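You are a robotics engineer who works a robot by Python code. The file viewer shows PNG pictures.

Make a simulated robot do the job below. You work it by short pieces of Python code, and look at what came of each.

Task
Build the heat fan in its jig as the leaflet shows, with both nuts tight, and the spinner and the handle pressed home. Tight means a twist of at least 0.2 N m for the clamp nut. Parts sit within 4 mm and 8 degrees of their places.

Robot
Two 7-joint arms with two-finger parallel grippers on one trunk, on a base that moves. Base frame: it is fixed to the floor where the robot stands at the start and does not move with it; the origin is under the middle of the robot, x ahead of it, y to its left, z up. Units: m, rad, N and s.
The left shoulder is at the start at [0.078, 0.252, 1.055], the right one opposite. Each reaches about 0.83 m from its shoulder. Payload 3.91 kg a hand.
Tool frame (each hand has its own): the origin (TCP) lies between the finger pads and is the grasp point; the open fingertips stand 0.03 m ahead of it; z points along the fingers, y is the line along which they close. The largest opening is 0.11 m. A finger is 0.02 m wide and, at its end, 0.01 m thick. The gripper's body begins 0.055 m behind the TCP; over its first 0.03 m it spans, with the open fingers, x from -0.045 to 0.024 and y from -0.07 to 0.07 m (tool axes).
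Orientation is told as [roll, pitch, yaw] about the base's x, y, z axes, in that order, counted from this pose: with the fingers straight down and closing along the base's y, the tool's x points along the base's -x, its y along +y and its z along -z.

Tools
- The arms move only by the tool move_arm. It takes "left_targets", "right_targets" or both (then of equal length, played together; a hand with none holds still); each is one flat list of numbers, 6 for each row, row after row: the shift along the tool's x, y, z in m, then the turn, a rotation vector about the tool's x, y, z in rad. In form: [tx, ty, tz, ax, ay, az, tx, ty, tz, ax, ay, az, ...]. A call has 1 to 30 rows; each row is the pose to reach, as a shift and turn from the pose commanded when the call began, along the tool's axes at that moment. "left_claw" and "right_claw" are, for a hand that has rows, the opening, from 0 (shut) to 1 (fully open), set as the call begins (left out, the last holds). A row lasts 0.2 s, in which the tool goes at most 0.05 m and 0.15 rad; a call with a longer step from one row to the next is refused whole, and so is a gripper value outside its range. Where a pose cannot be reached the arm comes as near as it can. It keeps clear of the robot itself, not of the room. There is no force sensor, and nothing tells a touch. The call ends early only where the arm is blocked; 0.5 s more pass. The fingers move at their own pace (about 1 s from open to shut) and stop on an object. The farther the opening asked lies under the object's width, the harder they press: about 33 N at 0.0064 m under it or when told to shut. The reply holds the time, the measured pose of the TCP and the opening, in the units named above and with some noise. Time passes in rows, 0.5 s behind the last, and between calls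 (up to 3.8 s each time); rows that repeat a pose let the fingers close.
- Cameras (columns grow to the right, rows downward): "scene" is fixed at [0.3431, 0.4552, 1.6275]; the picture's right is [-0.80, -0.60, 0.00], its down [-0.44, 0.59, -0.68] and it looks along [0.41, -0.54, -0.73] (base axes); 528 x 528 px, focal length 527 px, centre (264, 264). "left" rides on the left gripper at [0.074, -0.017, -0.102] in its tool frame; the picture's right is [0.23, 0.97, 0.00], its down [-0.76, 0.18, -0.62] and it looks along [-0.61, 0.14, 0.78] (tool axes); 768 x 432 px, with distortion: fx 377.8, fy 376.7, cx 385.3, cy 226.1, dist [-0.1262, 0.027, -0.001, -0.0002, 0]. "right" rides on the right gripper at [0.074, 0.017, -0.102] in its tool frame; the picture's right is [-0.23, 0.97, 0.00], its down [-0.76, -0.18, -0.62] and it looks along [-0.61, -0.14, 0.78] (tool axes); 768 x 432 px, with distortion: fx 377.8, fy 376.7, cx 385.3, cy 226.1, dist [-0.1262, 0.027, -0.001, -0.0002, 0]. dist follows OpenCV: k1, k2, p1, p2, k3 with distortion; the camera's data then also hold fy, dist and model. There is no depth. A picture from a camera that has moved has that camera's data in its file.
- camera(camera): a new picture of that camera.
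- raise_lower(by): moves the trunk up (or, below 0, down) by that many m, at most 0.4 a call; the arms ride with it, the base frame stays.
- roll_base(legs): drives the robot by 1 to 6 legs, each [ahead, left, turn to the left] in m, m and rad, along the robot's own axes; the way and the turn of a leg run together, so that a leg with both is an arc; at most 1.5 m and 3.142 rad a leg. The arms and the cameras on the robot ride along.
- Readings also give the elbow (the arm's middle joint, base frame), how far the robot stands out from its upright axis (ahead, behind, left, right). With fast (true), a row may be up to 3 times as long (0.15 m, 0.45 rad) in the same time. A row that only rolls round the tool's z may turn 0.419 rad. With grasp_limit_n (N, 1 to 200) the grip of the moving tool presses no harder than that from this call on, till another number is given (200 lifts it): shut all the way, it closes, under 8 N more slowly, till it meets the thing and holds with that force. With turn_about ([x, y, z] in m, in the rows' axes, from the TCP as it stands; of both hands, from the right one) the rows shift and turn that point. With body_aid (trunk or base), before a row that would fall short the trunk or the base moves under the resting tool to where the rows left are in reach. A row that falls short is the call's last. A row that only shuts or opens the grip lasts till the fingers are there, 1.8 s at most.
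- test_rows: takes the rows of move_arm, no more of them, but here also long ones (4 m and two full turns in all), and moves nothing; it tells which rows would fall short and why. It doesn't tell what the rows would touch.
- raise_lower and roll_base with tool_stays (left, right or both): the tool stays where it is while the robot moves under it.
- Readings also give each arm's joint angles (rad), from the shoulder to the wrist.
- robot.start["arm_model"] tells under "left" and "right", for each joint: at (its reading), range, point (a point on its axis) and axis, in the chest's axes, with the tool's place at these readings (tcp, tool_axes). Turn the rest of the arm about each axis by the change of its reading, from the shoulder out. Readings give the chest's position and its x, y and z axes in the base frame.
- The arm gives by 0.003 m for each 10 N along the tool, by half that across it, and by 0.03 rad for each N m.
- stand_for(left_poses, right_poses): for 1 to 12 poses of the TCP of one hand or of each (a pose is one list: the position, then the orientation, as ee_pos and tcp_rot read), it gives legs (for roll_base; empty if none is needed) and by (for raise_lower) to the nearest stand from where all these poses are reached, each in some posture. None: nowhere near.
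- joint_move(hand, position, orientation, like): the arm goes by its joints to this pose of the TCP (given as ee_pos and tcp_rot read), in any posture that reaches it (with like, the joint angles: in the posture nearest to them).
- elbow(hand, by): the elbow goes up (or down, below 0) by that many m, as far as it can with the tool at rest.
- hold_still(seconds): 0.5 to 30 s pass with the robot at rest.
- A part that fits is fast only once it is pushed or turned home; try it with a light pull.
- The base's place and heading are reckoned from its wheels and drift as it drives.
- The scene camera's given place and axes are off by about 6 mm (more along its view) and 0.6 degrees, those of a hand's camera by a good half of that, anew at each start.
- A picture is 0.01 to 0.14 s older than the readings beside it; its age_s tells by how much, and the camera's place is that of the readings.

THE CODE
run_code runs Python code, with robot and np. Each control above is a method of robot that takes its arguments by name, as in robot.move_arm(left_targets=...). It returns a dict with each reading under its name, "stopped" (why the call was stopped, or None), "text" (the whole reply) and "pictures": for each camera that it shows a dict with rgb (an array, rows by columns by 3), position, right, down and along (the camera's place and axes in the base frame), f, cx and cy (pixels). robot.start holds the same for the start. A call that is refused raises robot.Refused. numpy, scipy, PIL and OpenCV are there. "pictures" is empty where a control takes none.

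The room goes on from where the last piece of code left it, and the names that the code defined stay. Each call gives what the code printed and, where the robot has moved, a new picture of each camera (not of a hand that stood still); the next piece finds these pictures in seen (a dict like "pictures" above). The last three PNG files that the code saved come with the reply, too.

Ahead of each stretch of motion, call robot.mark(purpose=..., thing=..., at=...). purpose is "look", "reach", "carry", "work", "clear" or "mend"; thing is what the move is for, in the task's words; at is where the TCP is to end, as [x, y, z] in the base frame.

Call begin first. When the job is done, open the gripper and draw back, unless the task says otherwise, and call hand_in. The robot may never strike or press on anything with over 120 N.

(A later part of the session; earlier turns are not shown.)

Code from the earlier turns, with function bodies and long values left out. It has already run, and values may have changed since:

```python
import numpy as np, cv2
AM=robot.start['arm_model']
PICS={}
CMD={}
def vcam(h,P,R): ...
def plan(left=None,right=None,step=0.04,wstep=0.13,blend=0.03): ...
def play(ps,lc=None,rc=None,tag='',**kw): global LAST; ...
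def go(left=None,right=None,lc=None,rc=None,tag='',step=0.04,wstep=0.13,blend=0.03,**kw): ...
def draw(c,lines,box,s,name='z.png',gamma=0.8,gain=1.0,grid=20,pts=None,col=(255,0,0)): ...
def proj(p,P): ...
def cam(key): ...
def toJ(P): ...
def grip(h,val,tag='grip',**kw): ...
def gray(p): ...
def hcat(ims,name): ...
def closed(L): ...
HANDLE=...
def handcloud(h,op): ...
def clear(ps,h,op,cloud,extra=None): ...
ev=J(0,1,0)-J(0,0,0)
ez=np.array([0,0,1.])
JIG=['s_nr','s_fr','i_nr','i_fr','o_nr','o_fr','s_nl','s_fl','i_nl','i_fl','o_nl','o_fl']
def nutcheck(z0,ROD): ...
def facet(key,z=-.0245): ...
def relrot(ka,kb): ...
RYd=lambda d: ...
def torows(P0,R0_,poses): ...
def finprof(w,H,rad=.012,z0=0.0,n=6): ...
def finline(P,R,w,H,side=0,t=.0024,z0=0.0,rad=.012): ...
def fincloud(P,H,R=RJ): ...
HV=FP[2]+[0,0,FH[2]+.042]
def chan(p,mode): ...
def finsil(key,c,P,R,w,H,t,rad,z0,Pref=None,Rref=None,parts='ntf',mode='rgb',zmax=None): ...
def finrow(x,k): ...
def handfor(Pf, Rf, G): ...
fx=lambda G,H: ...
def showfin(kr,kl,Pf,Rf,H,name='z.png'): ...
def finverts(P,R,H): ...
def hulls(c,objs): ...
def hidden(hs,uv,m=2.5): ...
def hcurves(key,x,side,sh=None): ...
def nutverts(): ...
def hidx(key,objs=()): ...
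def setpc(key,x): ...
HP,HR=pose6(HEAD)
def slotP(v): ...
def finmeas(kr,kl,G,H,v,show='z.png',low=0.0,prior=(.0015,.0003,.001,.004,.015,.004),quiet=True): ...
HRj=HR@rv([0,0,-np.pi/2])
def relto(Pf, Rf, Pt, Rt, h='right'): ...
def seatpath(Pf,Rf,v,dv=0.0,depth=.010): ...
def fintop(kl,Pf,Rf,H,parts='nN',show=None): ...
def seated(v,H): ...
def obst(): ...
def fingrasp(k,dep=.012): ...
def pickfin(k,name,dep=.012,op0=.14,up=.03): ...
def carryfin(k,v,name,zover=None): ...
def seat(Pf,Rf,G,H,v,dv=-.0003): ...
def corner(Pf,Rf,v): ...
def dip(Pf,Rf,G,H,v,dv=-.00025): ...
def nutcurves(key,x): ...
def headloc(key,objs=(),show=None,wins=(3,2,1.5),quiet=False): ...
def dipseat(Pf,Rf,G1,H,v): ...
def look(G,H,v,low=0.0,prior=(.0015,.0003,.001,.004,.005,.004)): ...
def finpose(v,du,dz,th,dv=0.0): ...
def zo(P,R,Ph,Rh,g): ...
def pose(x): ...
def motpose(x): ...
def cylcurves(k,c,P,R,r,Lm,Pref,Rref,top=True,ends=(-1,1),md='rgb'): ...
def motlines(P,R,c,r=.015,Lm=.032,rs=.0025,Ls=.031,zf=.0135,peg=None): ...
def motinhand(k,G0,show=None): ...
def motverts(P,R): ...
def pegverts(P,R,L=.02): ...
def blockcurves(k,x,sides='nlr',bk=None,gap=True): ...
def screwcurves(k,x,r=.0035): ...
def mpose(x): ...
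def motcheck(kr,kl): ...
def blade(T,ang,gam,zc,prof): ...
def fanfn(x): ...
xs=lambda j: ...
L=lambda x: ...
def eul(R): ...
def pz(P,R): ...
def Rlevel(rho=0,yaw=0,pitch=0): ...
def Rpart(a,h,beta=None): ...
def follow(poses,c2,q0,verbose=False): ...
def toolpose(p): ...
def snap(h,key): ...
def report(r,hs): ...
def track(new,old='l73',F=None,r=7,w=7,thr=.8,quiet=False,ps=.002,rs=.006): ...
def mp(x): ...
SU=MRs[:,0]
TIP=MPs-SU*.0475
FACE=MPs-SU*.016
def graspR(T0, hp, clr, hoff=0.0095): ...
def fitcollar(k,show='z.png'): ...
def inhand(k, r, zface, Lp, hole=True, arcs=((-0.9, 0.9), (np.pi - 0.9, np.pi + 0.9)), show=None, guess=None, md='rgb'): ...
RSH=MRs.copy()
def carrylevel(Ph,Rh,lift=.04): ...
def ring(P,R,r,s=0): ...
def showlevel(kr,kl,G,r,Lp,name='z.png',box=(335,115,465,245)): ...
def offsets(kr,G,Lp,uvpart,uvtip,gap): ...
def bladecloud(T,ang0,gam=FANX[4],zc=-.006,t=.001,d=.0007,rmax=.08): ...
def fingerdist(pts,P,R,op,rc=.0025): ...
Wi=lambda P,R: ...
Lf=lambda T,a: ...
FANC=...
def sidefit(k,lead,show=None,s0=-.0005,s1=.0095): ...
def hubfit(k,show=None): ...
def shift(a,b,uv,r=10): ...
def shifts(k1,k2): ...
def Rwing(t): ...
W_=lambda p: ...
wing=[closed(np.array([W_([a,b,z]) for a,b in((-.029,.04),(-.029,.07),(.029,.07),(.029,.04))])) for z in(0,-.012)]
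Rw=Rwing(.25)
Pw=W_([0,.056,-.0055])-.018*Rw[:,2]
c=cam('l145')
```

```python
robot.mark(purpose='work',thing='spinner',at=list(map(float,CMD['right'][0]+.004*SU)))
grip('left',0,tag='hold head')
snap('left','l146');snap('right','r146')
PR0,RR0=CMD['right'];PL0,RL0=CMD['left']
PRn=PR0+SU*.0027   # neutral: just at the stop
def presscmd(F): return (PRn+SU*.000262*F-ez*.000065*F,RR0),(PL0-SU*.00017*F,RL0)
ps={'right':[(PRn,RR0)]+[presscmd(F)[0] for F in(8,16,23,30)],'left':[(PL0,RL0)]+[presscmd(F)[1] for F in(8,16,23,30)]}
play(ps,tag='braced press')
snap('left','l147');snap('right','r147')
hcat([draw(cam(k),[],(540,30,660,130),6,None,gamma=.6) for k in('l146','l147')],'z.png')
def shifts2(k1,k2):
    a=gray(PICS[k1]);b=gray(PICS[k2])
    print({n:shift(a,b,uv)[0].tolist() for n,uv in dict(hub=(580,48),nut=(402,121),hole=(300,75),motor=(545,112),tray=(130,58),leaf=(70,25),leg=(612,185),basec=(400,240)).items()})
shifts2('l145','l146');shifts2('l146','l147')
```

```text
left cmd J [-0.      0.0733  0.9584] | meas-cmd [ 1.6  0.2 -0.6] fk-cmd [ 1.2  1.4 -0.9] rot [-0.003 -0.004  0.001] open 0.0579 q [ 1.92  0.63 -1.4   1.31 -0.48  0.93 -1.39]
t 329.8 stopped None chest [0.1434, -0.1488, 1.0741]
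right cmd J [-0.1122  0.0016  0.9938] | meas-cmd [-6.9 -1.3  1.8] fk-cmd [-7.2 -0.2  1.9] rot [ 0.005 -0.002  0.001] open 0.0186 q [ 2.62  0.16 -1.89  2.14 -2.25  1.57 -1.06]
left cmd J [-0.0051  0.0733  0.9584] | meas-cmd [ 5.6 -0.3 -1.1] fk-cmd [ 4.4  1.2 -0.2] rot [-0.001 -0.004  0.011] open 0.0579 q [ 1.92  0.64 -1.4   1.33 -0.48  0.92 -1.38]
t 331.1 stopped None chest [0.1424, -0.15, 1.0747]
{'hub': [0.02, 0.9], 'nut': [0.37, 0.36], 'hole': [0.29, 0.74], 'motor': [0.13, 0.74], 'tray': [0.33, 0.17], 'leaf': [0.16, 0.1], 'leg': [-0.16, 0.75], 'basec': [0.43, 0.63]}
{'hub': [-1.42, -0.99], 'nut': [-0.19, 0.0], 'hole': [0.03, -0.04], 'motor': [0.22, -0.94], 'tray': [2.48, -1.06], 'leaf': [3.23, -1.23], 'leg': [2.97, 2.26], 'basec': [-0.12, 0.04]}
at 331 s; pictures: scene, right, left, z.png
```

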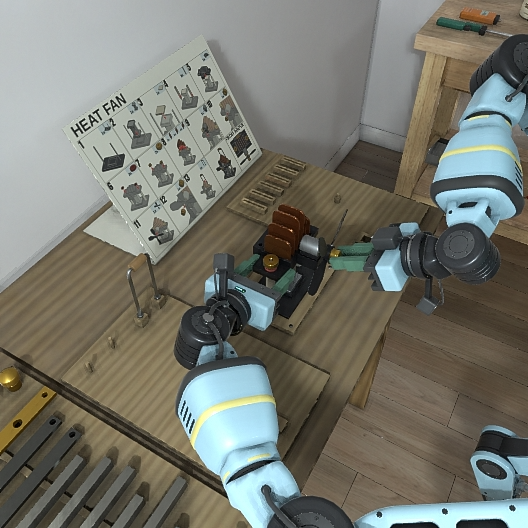

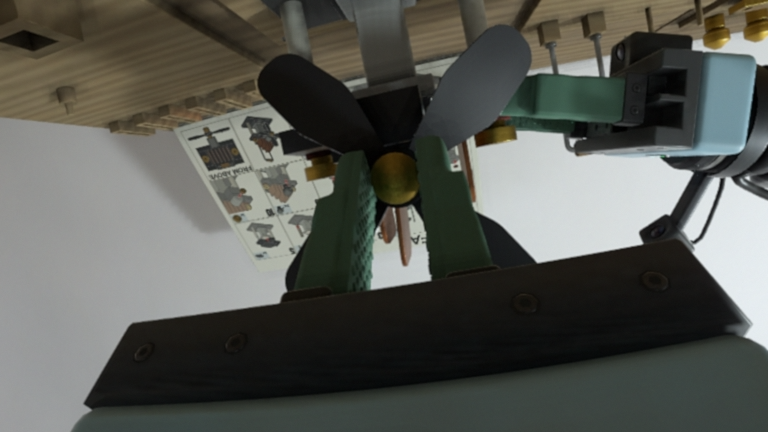

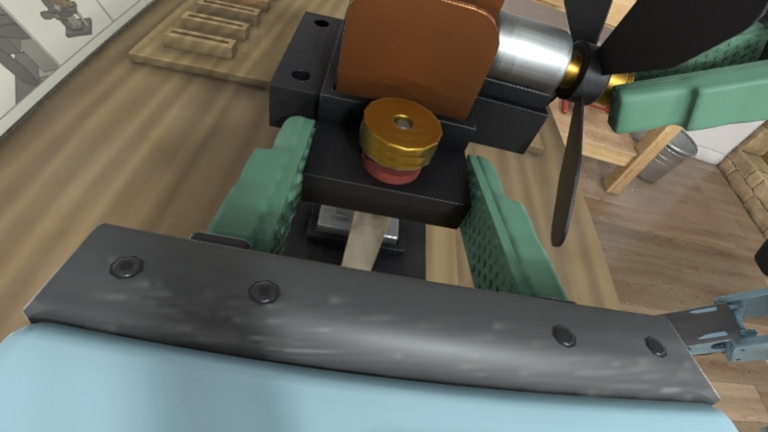

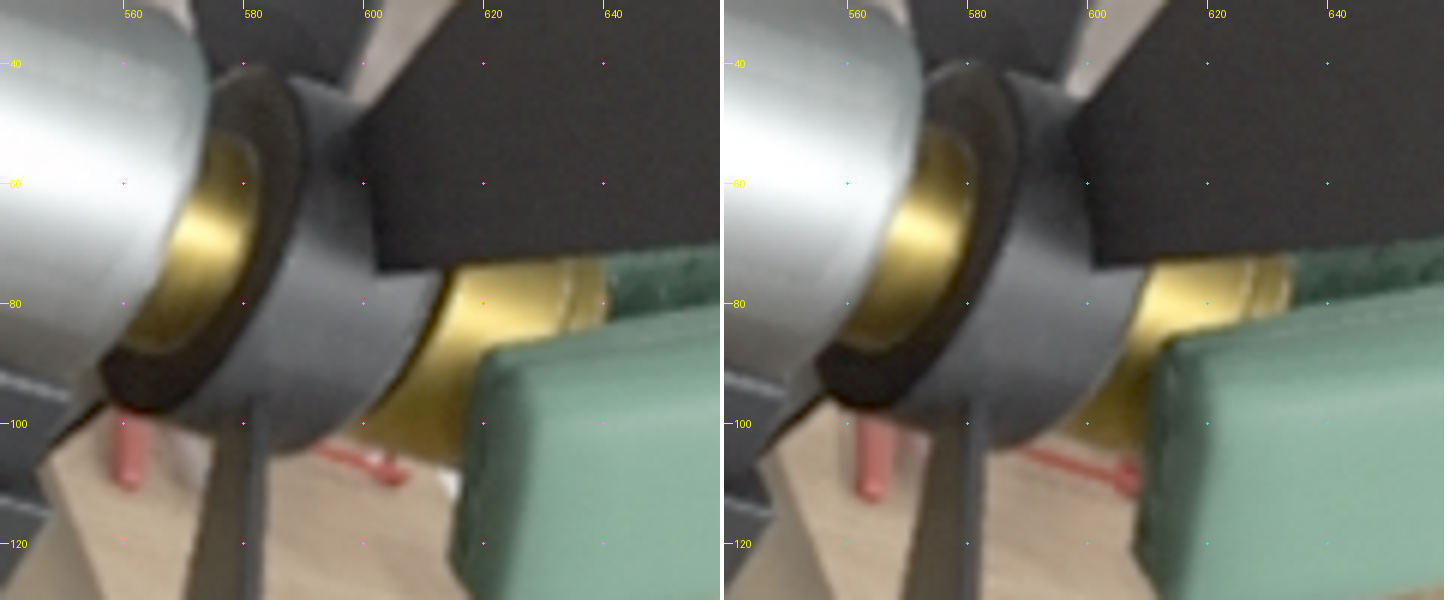

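```python
ps={'right':[presscmd(F)[0] for F in(37,44)],'left':[presscmd(F)[1] for F in(37,44)]}
play(ps,tag='braced press2')
snap('left','l148');snap('right','r148')
hcat([draw(cam(k),[],(540,30,660,130),6,None,gamma=.6) for k in('l147','l148')],'z.png')
shifts2('l147','l148')
c=cam('l146');print('px/mm',np.diff(proj(c,np.array([TIP+.007*ev,TIP+.007*ev-.001*SU])),axis=0))
def edgex(k,y,x0,x1):
    im=PICS[k]['rgb'].astype(float);row=im[y-1:y+2,x0:x1].mean(0);v=row[:,0]-row[:,2];g=-np.gradient(v);i=g.argmax();w=g[i-1:i+2];return round(x0+i+(w[2]-w[0])/w.sum(),2)
for k in('l146','l147','l148'): print(k,'spinner end',edgex(k,77,622,650),'hub',shift(gray(PICS['l146']),gray(PICS[k]),(585,58),8)[0],'motor',shift(gray(PICS['l146']),gray(PICS[k]),(562,45),10)[0])
```

```text
right cmd J [-0.1085  0.0016  0.9928] | meas-cmd [-6.7 -2.1  1.7] fk-cmd [-8.  -0.5  2. ] rot [0.003 0.002 0.002] open 0.019 q [ 2.62  0.16 -1.9   2.13 -2.25  1.56 -1.07]
left cmd J [-0.0075  0.0733  0.9584] | meas-cmd [ 7.8 -0.3 -1.1] fk-cmd [6.3 0.6 0.3] rot [-0.002 -0.003  0.012] open 0.0579 q [ 1.92  0.64 -1.4   1.33 -0.48  0.91 -1.38]
t 331.7 stopped None chest [0.1427, -0.1501, 1.0747]
{'hub': [0.01, 0.12], 'nut': [-0.29, 0.03], 'hole': [0.16, -0.04], 'motor': [0.21, 0.17], 'tray': [0.53, -0.26], 'leaf': [1.04, -0.42], 'leg': [0.48, 1.18], 'basec': [-0.2, 0.02]}
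px/mm [[1.8272 0.6143]]
l146 spinner end 640.88 hub [-0.11  0.14] motor [-0.22  0.05]
l147 spinner end 634.03 hub [-1.34 -0.8 ] motor [-1.42 -0.42]
l148 spinner end 634.07 hub [-1.19 -0.93] motor [-1.3 -0.7]
at 332 s; pictures: scene, z.png
```

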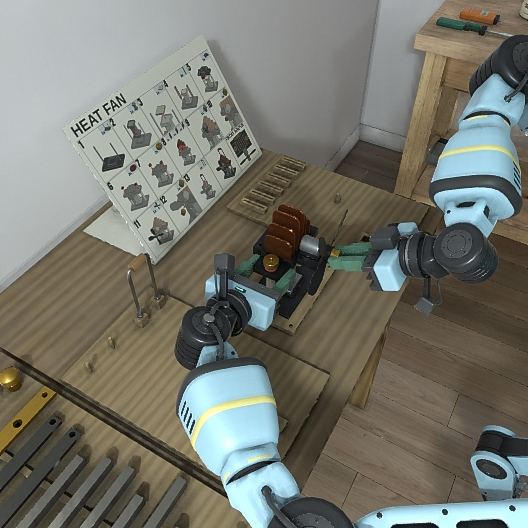

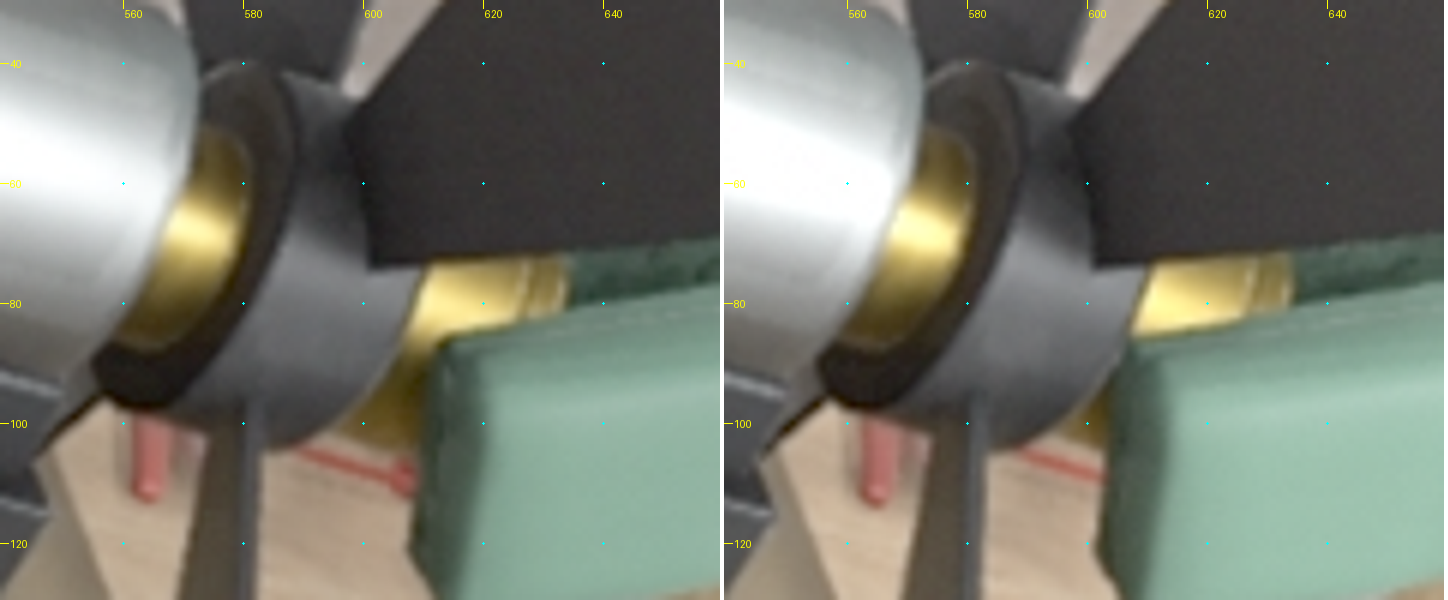

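```python
PRn=PRn+.0028*SU
ps={'right':[presscmd(F)[0] for F in(18,5,-6,-14)],'left':[presscmd(F)[1] for F in(24,8,-3,-8)]}
play(ps,tag='braced pull')
snap('left','l149');snap('right','r149')
hcat([draw(cam(k),[],(540,30,660,130),6,None,gamma=.6) for k in('l148','l149')],'z.png')
shifts2('l146','l149')
for k in('l146','l148','l149'): print(k,'spinner end',edgex(k,77,622,650),'hub',shift(gray(PICS['l146']),gray(PICS[k]),(585,58),8)[0],'motor',shift(gray(PICS['l146']),gray(PICS[k]),(562,45),10)[0])
```

```text
right cmd J [-0.1209  0.0017  0.9966] | meas-cmd [ 2.1 -0.7  0.3] fk-cmd [ 2.6 -0.2  0.1] rot [0.006 0.    0.001] open 0.0188 q [ 2.62  0.16 -1.89  2.14 -2.24  1.57 -1.06]
left cmd J [0.0013 0.0733 0.9584] | meas-cmd [-1.9  0.6 -0.2] fk-cmd [ 0.2  1.1 -1.2] rot [-0.004 -0.002  0.007] open 0.0579 q [ 1.92  0.63 -1.4   1.31 -0.48  0.93 -1.39]
t 332.9 stopped None chest [0.1442, -0.1496, 1.0745]
{'hub': [-1.02, -2.85], 'nut': [-0.24, 0.02], 'hole': [0.27, -0.05], 'motor': [-0.16, -0.07], 'tray': [1.05, -0.78], 'leaf': [1.54, -0.8], 'leg': [0.87, 1.12], 'basec': [-0.31, 0.24]}
l146 spinner end 640.88 hub [-0.11  0.14] motor [-0.22  0.05]
l148 spinner end 634.07 hub [-1.19 -0.93] motor [-1.3 -0.7]
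l149 spinner end 644.96 hub [-0.54 -1.88] motor [-1.27 -1.24]
at 333 s; pictures: scene, right, z.png
```

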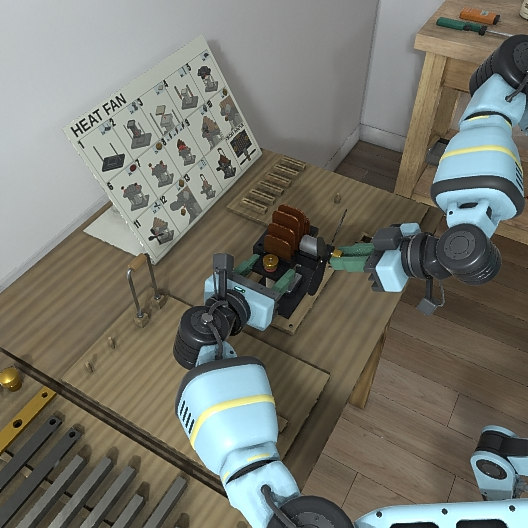

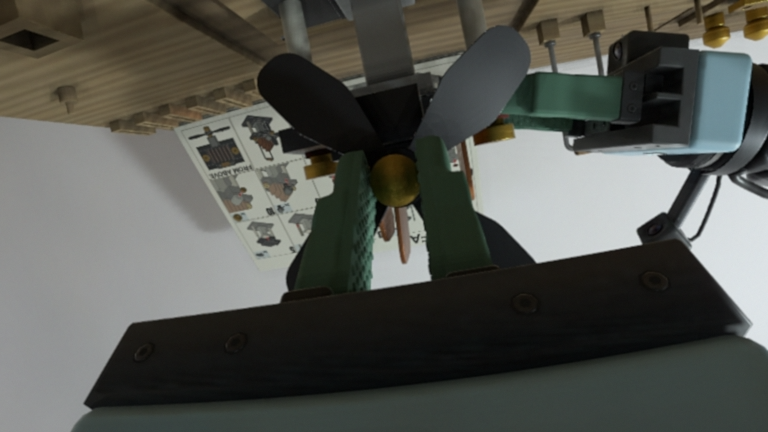

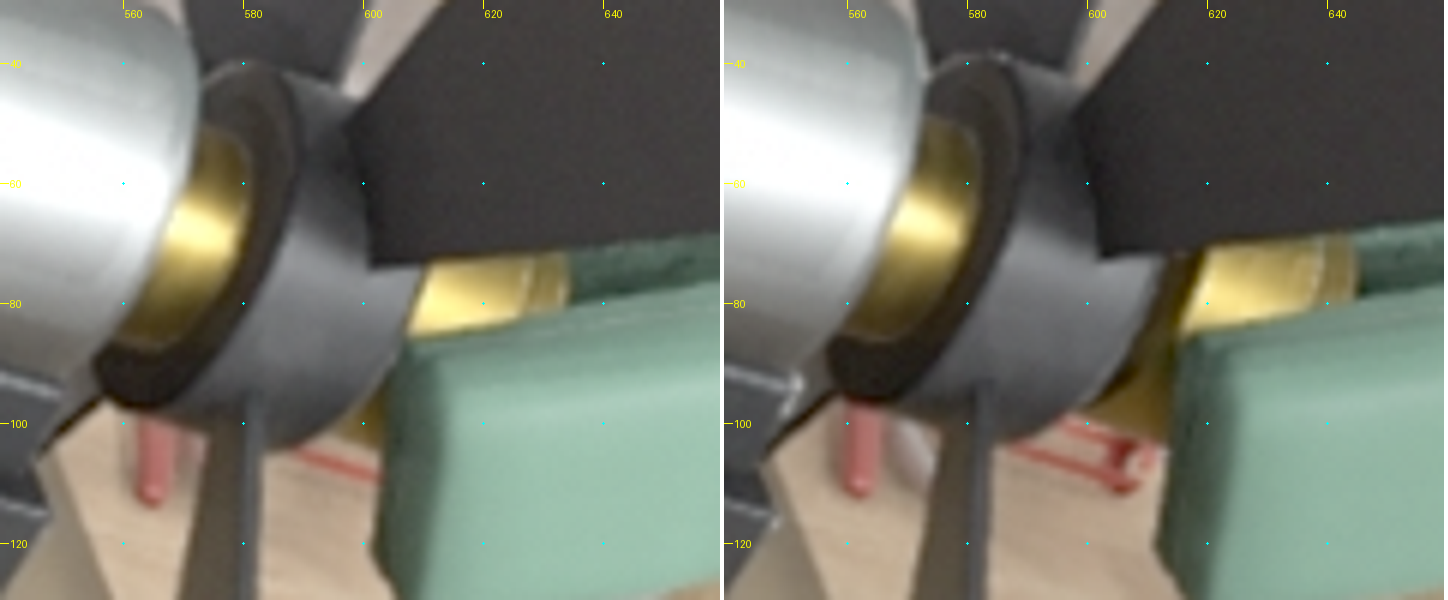

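```python
P,R=CMD['right']
for b in(0,.1,.17):
    Rb=Rpart(SU,-ez,b);APX=TIP-.0075*SU
    Pb=APX-.008*SU-.0297*Rb[:,2]
    wp=[(P-.012*SU,R,.012,.008),(Pb,Rb,.015),(Pb+.008*SU,Rb)]
    ps=plan(right=wp,wstep=.12);print(b,toJ(Pb),len(ps['right']),robot.test_rows(right_targets=torows(*CMD['right'],ps['right']))['text'])
    print(clear(ps,'right',.03,FANC),min((P_+handcloud('right',.03)@R_.T)[:,2].min() for P_,R_ in ps['right']).round(3))
print(AM['right']['range'])
```

```text
0 [-0.1406  0.0011  0.9857] 6 every row is in reach
[13, 18, 20, 22, 24, 18] 0.872
0.1 [-0.1405  0.0011  0.9887] 6 every row is in reach
[12, 18, 20, 22, 23, 17] 0.888
0.17 [-0.1402  0.0011  0.9907] 5 every row is in reach
[12, 19, 21, 22, 17] 0.901
[[-1.15192, 2.96706], [-0.40143, 2.56563], [-2.56563, 2.56563], [0.03491, 2.51327], [-2.86234, 2.86234], [-2.00713, 2.00713], [-3.00197, 3.00197]]
at 333 s; pictures: scene
```

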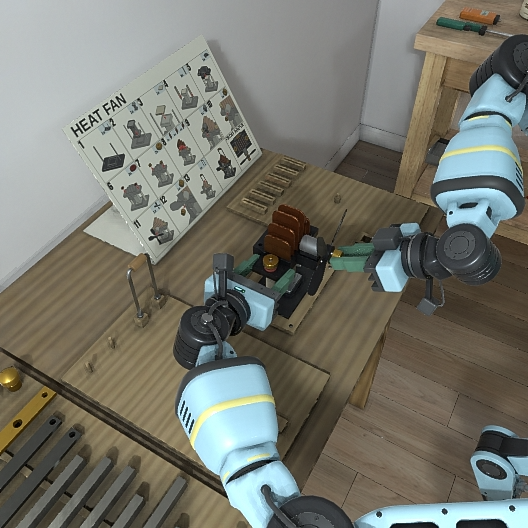

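```python
P,R=CMD['right']
P1=P+SU*.0048-ez*.0011
robot.mark(purpose='mend',thing='spinner',at=list(map(float,P1)))
play({'right':[((P+P1)/2,R),(P1,R)],'left':[(PL0,RL0),(PL0-.0005*SU,RL0)]},tag='spinner back')
snap('left','l150')
Rb=Rpart(SU,-ez,.05);Pb=APX-.008*SU-.0297*Rb[:,2]
ps=plan(right=[(P1-.012*SU,R,.012,.008),(Pb,Rb,.015)],wstep=.12)
ps['right']=[(P1,R)]*2+ps['right']
robot.mark(purpose='reach',thing='spinner',at=list(map(float,Pb)))
play(ps,rc=.28,tag='level hand')
snap('left','l151');snap('right','r151')
for k in('l146','l148','l150','l151'): print(k,'spinner end',edgex(k,77,622,650),'hub',shift(gray(PICS['l146']),gray(PICS[k]),(585,58),8)[0],'motor',shift(gray(PICS['l146']),gray(PICS[k]),(562,45),10)[0])
hcat([draw(cam('l151'),[ring(APX,RSH,.001),ring(TIP,RSH,.01,-.0032)],(560,30,700,150),6,None,gamma=.6),draw(cam('r151'),[ring(APX,RSH,.001),ring(TIP,RSH,.01,-.0032)],(320,100,470,240),5,None,gamma=.6)],'z.png')
```

```text
right cmd J [-0.1161  0.0017  0.9955] | meas-cmd [ 0.4  0.1 -0.8] fk-cmd [ 1.6 -0.8  0.2] rot [ 0.004 -0.001 -0.004] open 0.0188 q [ 2.62  0.16 -1.89  2.13 -2.25  1.57 -1.07]
left cmd J [-0.0005  0.0733  0.9584] | meas-cmd [ 0.3  0.5 -0.2] fk-cmd [ 2.1  0.4 -0.6] rot [-0.003 -0.003  0.004] open 0.0579 q [ 1.92  0.63 -1.4   1.31 -0.48  0.93 -1.39]
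t 333.7 stopped None chest [0.1443, -0.1496, 1.0745]
right cmd J [-0.1406  0.0011  0.9872] | meas-cmd [-0.7 -0.5  1. ] fk-cmd [ 1.1 -0.5  0.8] rot [0.006 0.001 0.005] open 0.0307 q [ 2.65 -0.08 -2.15  2.24 -2.6   1.91 -0.69]
t 336.0 stopped None chest [0.1445, -0.1495, 1.0743]
l146 spinner end 640.88 hub [-0.11  0.14] motor [-0.22  0.05]
l148 spinner end 634.07 hub [-1.19 -0.93] motor [-1.3 -0.7]
l150 spinner end 635.95 hub [-1.22 -0.41] motor [-1.18 -0.14]
l151 spinner end 634.89 hub [-1.14 -0.06] motor [-1.2   0.14]
at 336 s; pictures: scene, right, z.png
```

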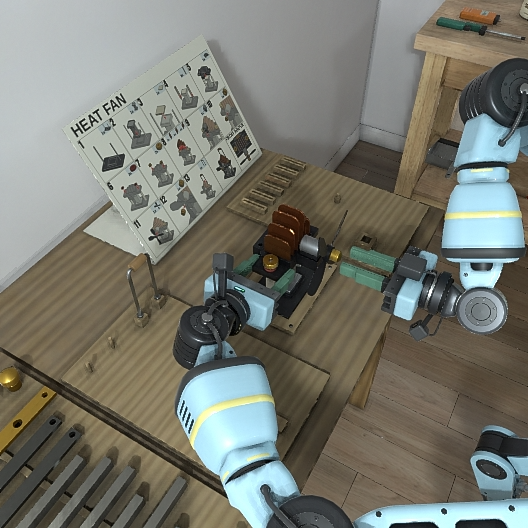

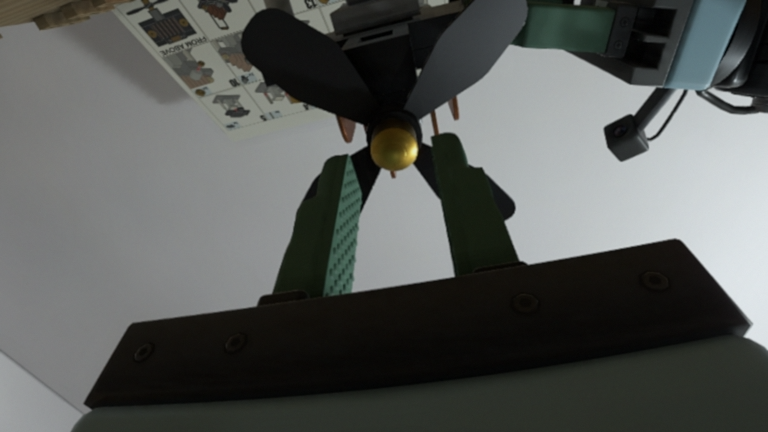

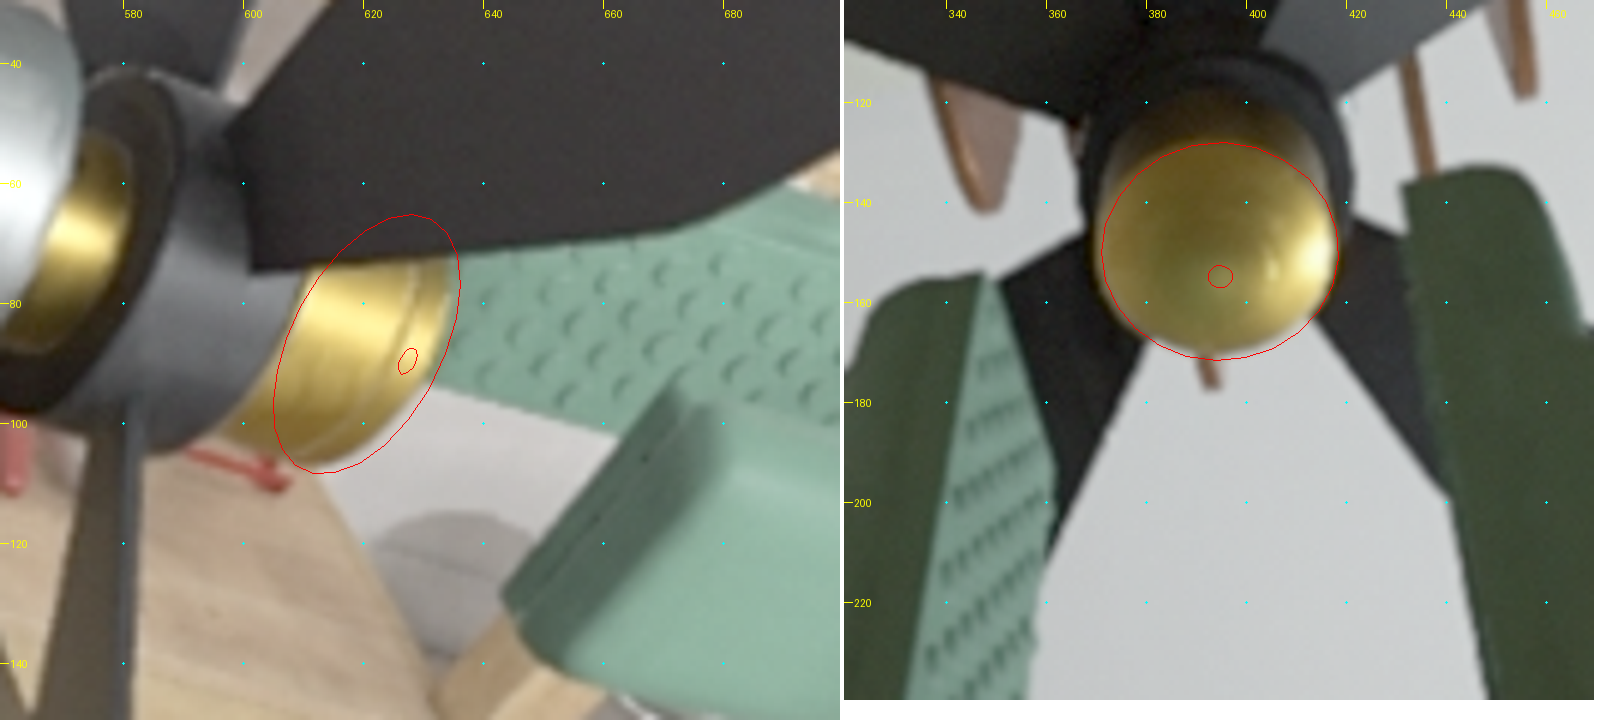

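```python
PRn=Pb+.0085*SU-.0005*ez
def presscmd(F): return (PRn+SU*.0003*F,Rb),(PL0-SU*(.0005+.00017*F),RL0)
robot.mark(purpose='work',thing='spinner',at=list(map(float,PRn)))
Fs=(0,12,24,35,45)
ps={'right':[(Pb+SU*a,Rb) for a in(.001,.002,.004)]+[presscmd(F)[0] for F in Fs],'left':[CMD['left']]*3+[presscmd(F)[1] for F in Fs]}
play(ps,rc=0,tag='tip press')
snap('left','l152');snap('right','r152')
def spinfit(k):
    c=cam(k);a=gray(PICS['l151']);b=gray(PICS[k])
    print(k,'spinner end',edgex(k,77,622,650),edgex(k,88,620,648),'hub',shift(a,b,(585,58),8)[0],'motor',shift(a,b,(562,45),10)[0])
for k in('l148','l151','l152'): spinfit(k)
shifts2('l151','l152')
hcat([draw(cam(k),[],(550,30,670,130),6,None,gamma=.6) for k in('l151','l152')],'z.png')
```

```text
right cmd J [-0.1186  0.0009  0.9867] | meas-cmd [-12.7   0.4   1.4] fk-cmd [-12.5  -0.5   2.5] rot [ 0.002 -0.003  0.006] open 0.0001 q [ 2.65 -0.07 -2.17  2.21 -2.61  1.88 -0.7 ]
left cmd J [-0.0082  0.0733  0.9584] | meas-cmd [ 7.2  0.2 -0.2] fk-cmd [ 7.3 -0.5 -0.3] rot [-0.004 -0.002  0.016] open 0.0579 q [ 1.92  0.64 -1.4   1.33 -0.49  0.92 -1.38]
t 337.7 stopped None chest [0.1425, -0.1507, 1.0748]
Traceback (most recent call last):
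  File "code238", line 11, in <module>
    for k in('l148','l151','l152'): spinfit(k)
                                    ~~~~~~~^^^
  File "code238", line 10, in spinfit
    print(k,'spinner end',edgex(k,77,622,650),edgex(k,88,620,648),'hub',shift(a,b,(585,58),8)[0],'motor',shift(a,b,(562,45),10)[0])
                                              ~~~~~^^^^^^^^^^^^^^
  File "code234", line 8, in edgex
    im=PICS[k]['rgb'].astype(float);row=im[y-1:y+2,x0:x1].mean(0);v=row[:,0]-row[:,2];g=-np.gradient(v);i=g.argmax();w=g[i-1:i+2];return round(x0+i+(w[2]-w[0])/w.sum(),2)
                                                                                                                                                     ~^^^
IndexError: index 2 is out of bounds for axis 0 with size 0
at 338 s; pictures: scene, right
```

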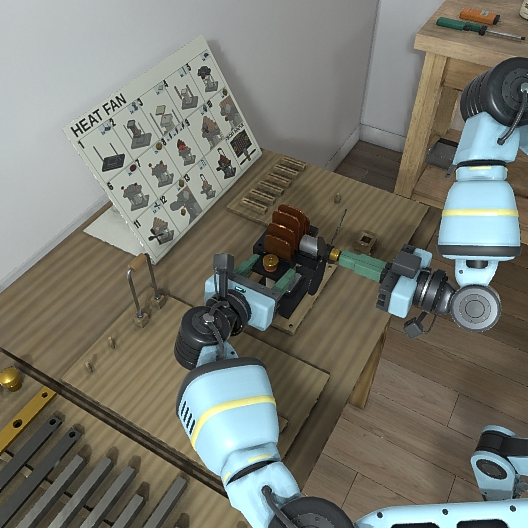

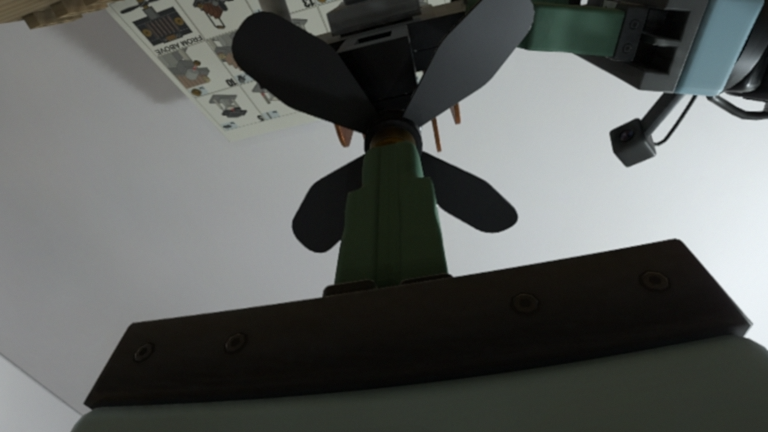

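```python
def spinfit(k):
    a=gray(PICS['l151']);b=gray(PICS[k])
    print(k,'spinner end',edgex(k,77,622,650),'ring',shift(a,b,(626,82),5),'hub',shift(a,b,(585,58),8)[0],'motor',shift(a,b,(562,45),10)[0])
for k in('l148','l151','l152'): spinfit(k)
shifts2('l151','l152')
hcat([draw(cam(k),[],(550,30,670,130),6,None,gamma=.6) for k in('l151','l152')],'z.png')
```

```text
l148 spinner end 634.07 ring (array([-6, -5]), np.float32(0.82)) hub [-0.15 -0.89] motor [-0.4  -1.02]
l151 spinner end 634.89 ring (array([-0.03, -0.11]), np.float32(1.0)) hub [-0.11  0.11] motor [-0.15  0.01]
l152 spinner end 635.92 ring (array([ 1.07, -2.53]), np.float32(0.98)) hub [-0.28 -1.68] motor [-0.87 -0.55]
{'hub': [-0.76, -1.8], 'nut': [-0.46, 0.07], 'hole': [0.03, -0.05], 'motor': [0.95, -0.61], 'tray': [2.62, -0.94], 'leaf': [3.5, -0.92], 'leg': [2.47, 3.23], 'basec': [-0.16, 0.28]}
at 338 s; pictures: z.png
```

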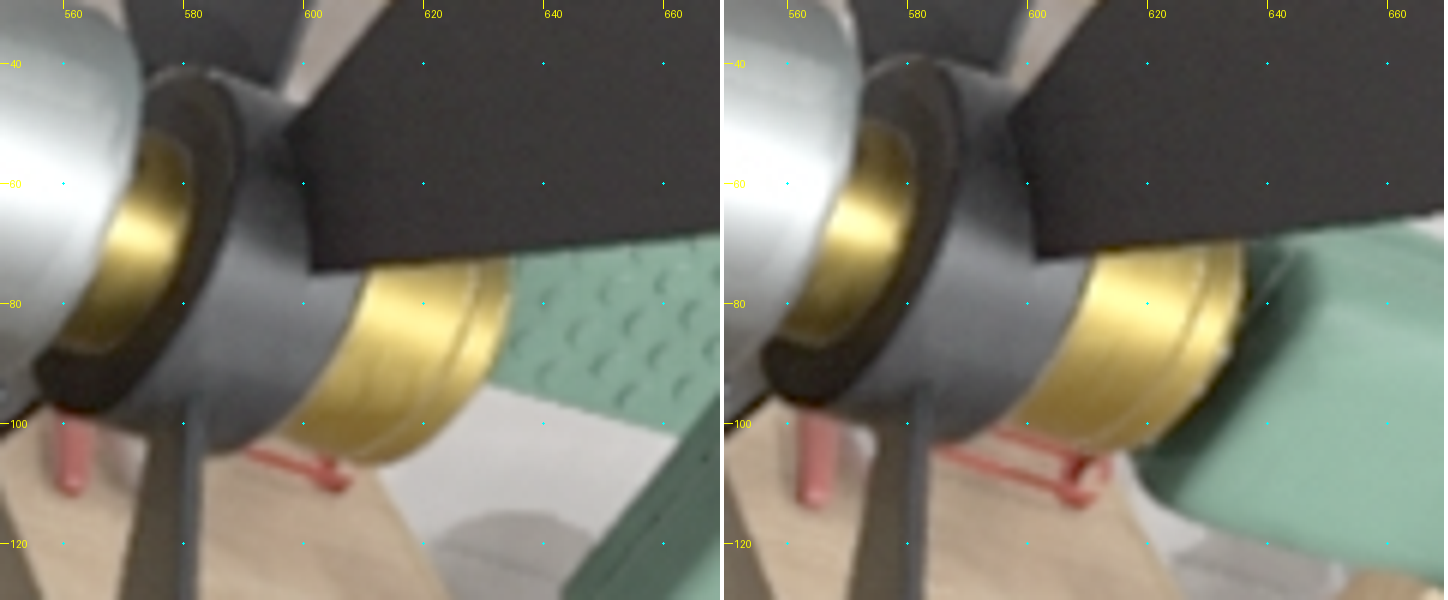

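```python
Fs=(55,55,40,24,8)
ps={'right':[presscmd(F)[0] for F in Fs]+[(PRn-.004*SU,Rb)],'left':[presscmd(F)[1] for F in Fs]+[(PL0,RL0)]}
ps['right']=[(P_-ez*.001*min(1,F/40),R_) for (P_,R_),F in zip(ps['right'],Fs+(0,))]
play(ps,tag='tip press2')
snap('left','l153');snap('right','r153')
for k in('l151','l152','l153'): spinfit(k)
shifts2('l151','l153')
hcat([draw(cam(k),[],(550,30,670,130),6,None,gamma=.6) for k in('l151','l153')],'z.png')
```

```text
right cmd J [-0.1361  0.0011  0.9867] | meas-cmd [ 1.1 -1.2  0.3] fk-cmd [ 1.2 -0.1  0.5] rot [ 0.001 -0.005 -0.005] open 0.0001 q [ 2.65 -0.08 -2.17  2.22 -2.6   1.9  -0.7 ]
left cmd J [-0.      0.0733  0.9584] | meas-cmd [-0.8  0.3 -0.1] fk-cmd [ 0.   0.4 -0.3] rot [-0.004 -0.002  0.015] open 0.0579 q [ 1.92  0.63 -1.39  1.33 -0.49  0.92 -1.38]
t 339.3 stopped None chest [0.1431, -0.1497, 1.0745]
l151 spinner end 634.89 ring (array([-0.03, -0.11]), np.float32(1.0)) hub [-0.11  0.11] motor [-0.15  0.01]
l152 spinner end 635.92 ring (array([ 1.07, -2.53]), np.float32(0.98)) hub [-0.28 -1.68] motor [-0.87 -0.55]
l153 spinner end 635.92 ring (array([0.94, 1.09]), np.float32(0.99)) hub [0.68 1.17] motor [0.61 0.4 ]
{'hub': [0.54, 0.88], 'nut': [-0.29, 0.07], 'hole': [0.28, 0.06], 'motor': [1.52, 0.69], 'tray': [3.1, -0.88], 'leaf': [3.95, -1.07], 'leg': [2.77, 2.93], 'basec': [0.34, 0.5]}
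at 339 s; pictures: scene, right, z.png
```

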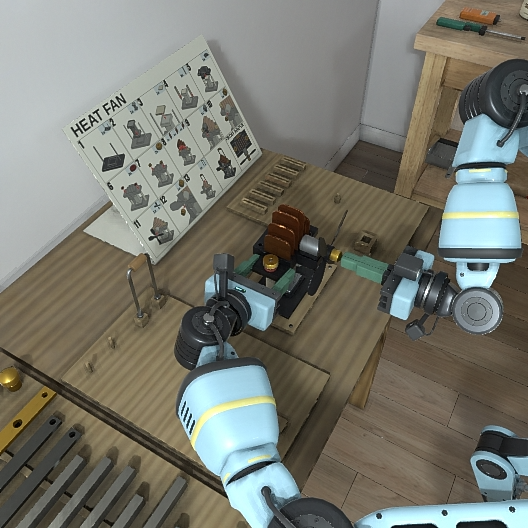

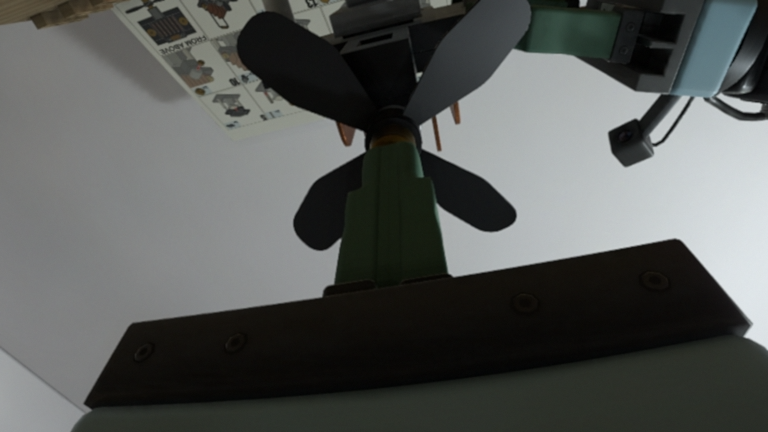

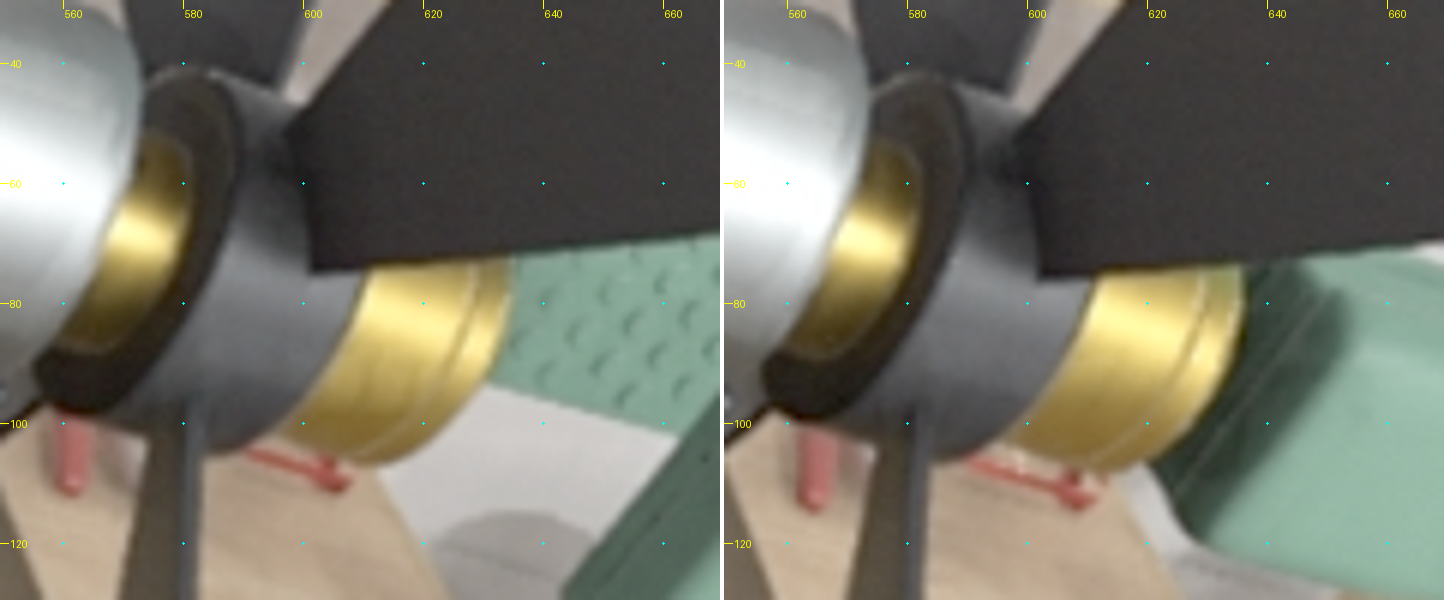

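```python
Pt=PRn+.0105*SU-.0005*ez
robot.mark(purpose='work',thing='spinner',at=list(map(float,Pt)))
P0_=CMD['right'][0]
play({'right':[(P0_,Rb)]*3+[(P0_+(Pt-P0_)*a,Rb) for a in(.3,.7,1)]},rc=.28,tag='round spinner')
snap('right','r154');snap('left','l154')
c=cam('r154');print('axis in tool',c['R'].T@(TIP-c['P'])*1e3)
grip('right',0,grasp_limit_n=4)
snap('right','r155');snap('left','l155')
hcat([draw(cam('l155'),[],(550,30,670,130),6,None,gamma=.6),draw(cam('r155'),[],(320,100,470,240),5,None,gamma=.6)],'z.png')
for k in('l153','l154','l155'): spinfit(k)
```

```text
right cmd J [-0.1216  0.0009  0.9862] | meas-cmd [-0.4 -0.5  0.3] fk-cmd [ 0.4 -0.1  0.5] rot [ 0.001 -0.003 -0.001] open 0.0312 q [ 2.65 -0.06 -2.18  2.18 -2.62  1.86 -0.71]
t 341.4 stopped None chest [0.1434, -0.1496, 1.0745]
axis in tool [ 0.0552  0.4712 25.8422]
right cmd J [-0.1216  0.0009  0.9862] | meas-cmd [-0.1 -0.2  0.1] fk-cmd [0.9 0.2 0.6] rot [ 0.    -0.    -0.003] open 0.0196 q [ 2.65 -0.07 -2.18  2.18 -2.62  1.86 -0.71]
t 343.6 stopped None chest [0.1435, -0.1496, 1.0745]
l153 spinner end 635.92 ring (array([0.94, 1.09]), np.float32(0.99)) hub [0.68 1.17] motor [0.61 0.4 ]
l154 spinner end 635.1 ring (array([ 1.07, -0.05]), np.float32(0.95)) hub [0.56 1.29] motor [0.55 0.21]
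l155 spinner end 635.85 ring (array([-6, -5]), np.float32(0.77)) hub [0.66 1.04] motor [0.58 0.43]
at 344 s; pictures: scene, right, z.png
```

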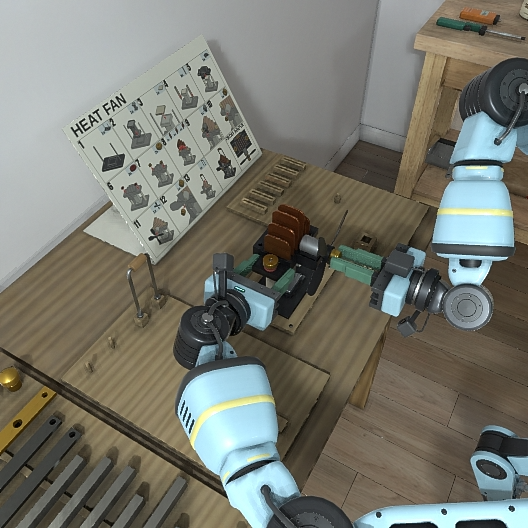

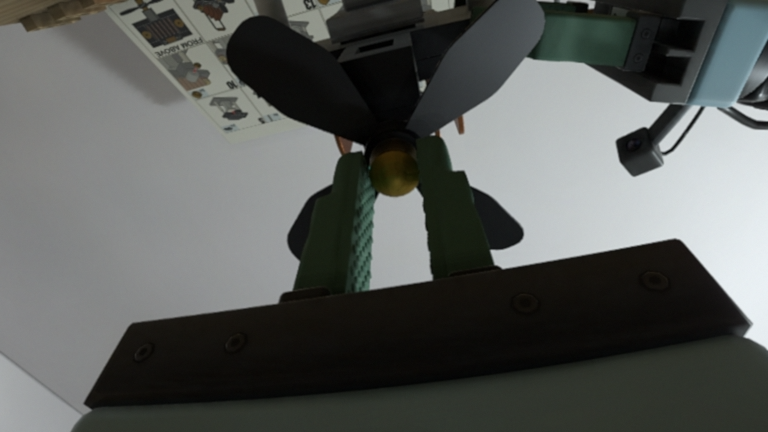

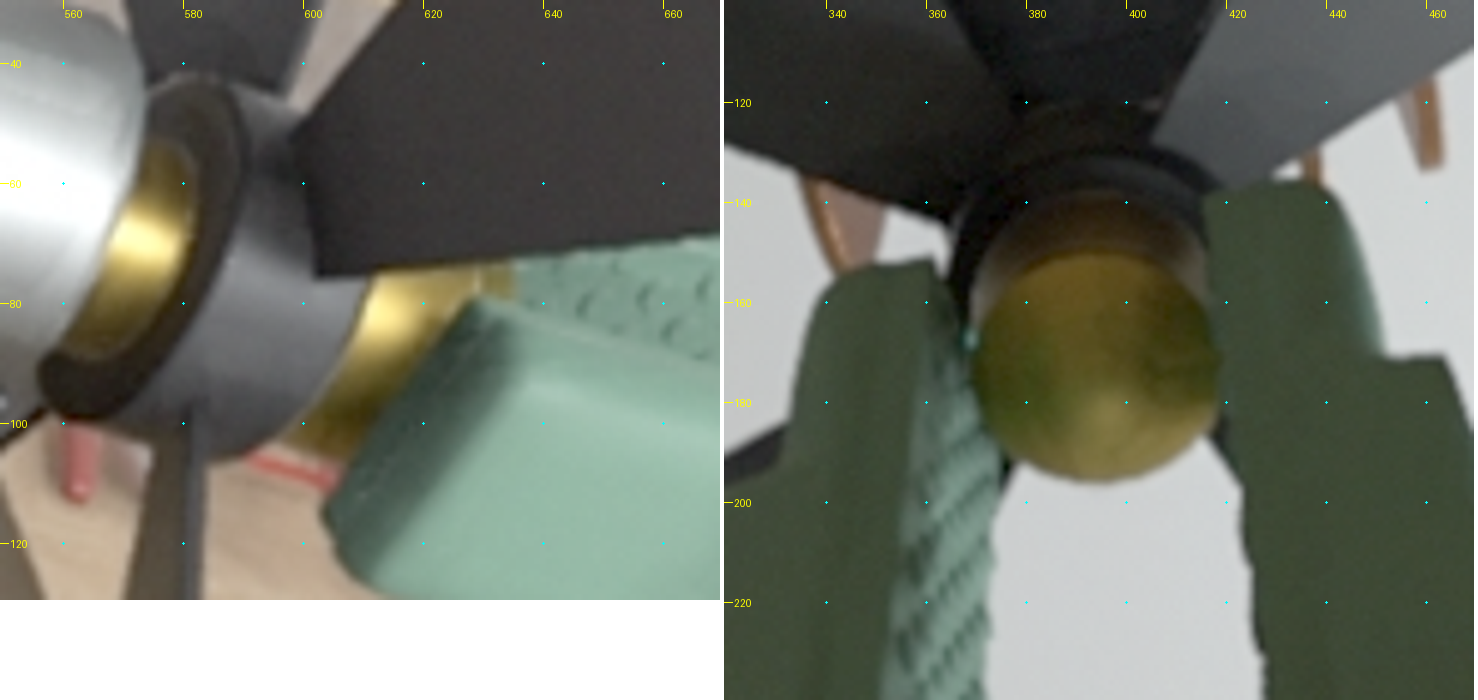

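```python
play({'right':[(Pt-SU*a,Rb) for a in(.0013,.0026,.004)]},tag='light pull')
snap('right','r156');snap('left','l156')
hcat([draw(cam(k),[],(550,30,670,130),6,None,gamma=.6) for k in('l155','l156')],'z.png')
for k in('l155','l156'): spinfit(k)
```

```text
right cmd J [-0.1256  0.0009  0.9862] | meas-cmd [ 2.4  0.3 -0.5] fk-cmd [ 1.9 -0.5  0.4] rot [-0.    -0.    -0.006] open 0.0196 q [ 2.65 -0.07 -2.18  2.19 -2.61  1.86 -0.7 ]
t 344.4 stopped None chest [0.1429, -0.1498, 1.0752]
l155 spinner end 635.85 ring (array([-6, -5]), np.float32(0.77)) hub [0.66 1.04] motor [0.58 0.43]
l156 spinner end 636.05 ring (array([ 4.98, -3.97]), np.float32(0.82)) hub [2.79 2.35] motor [3.61 1.08]
at 344 s; pictures: scene, z.png
```

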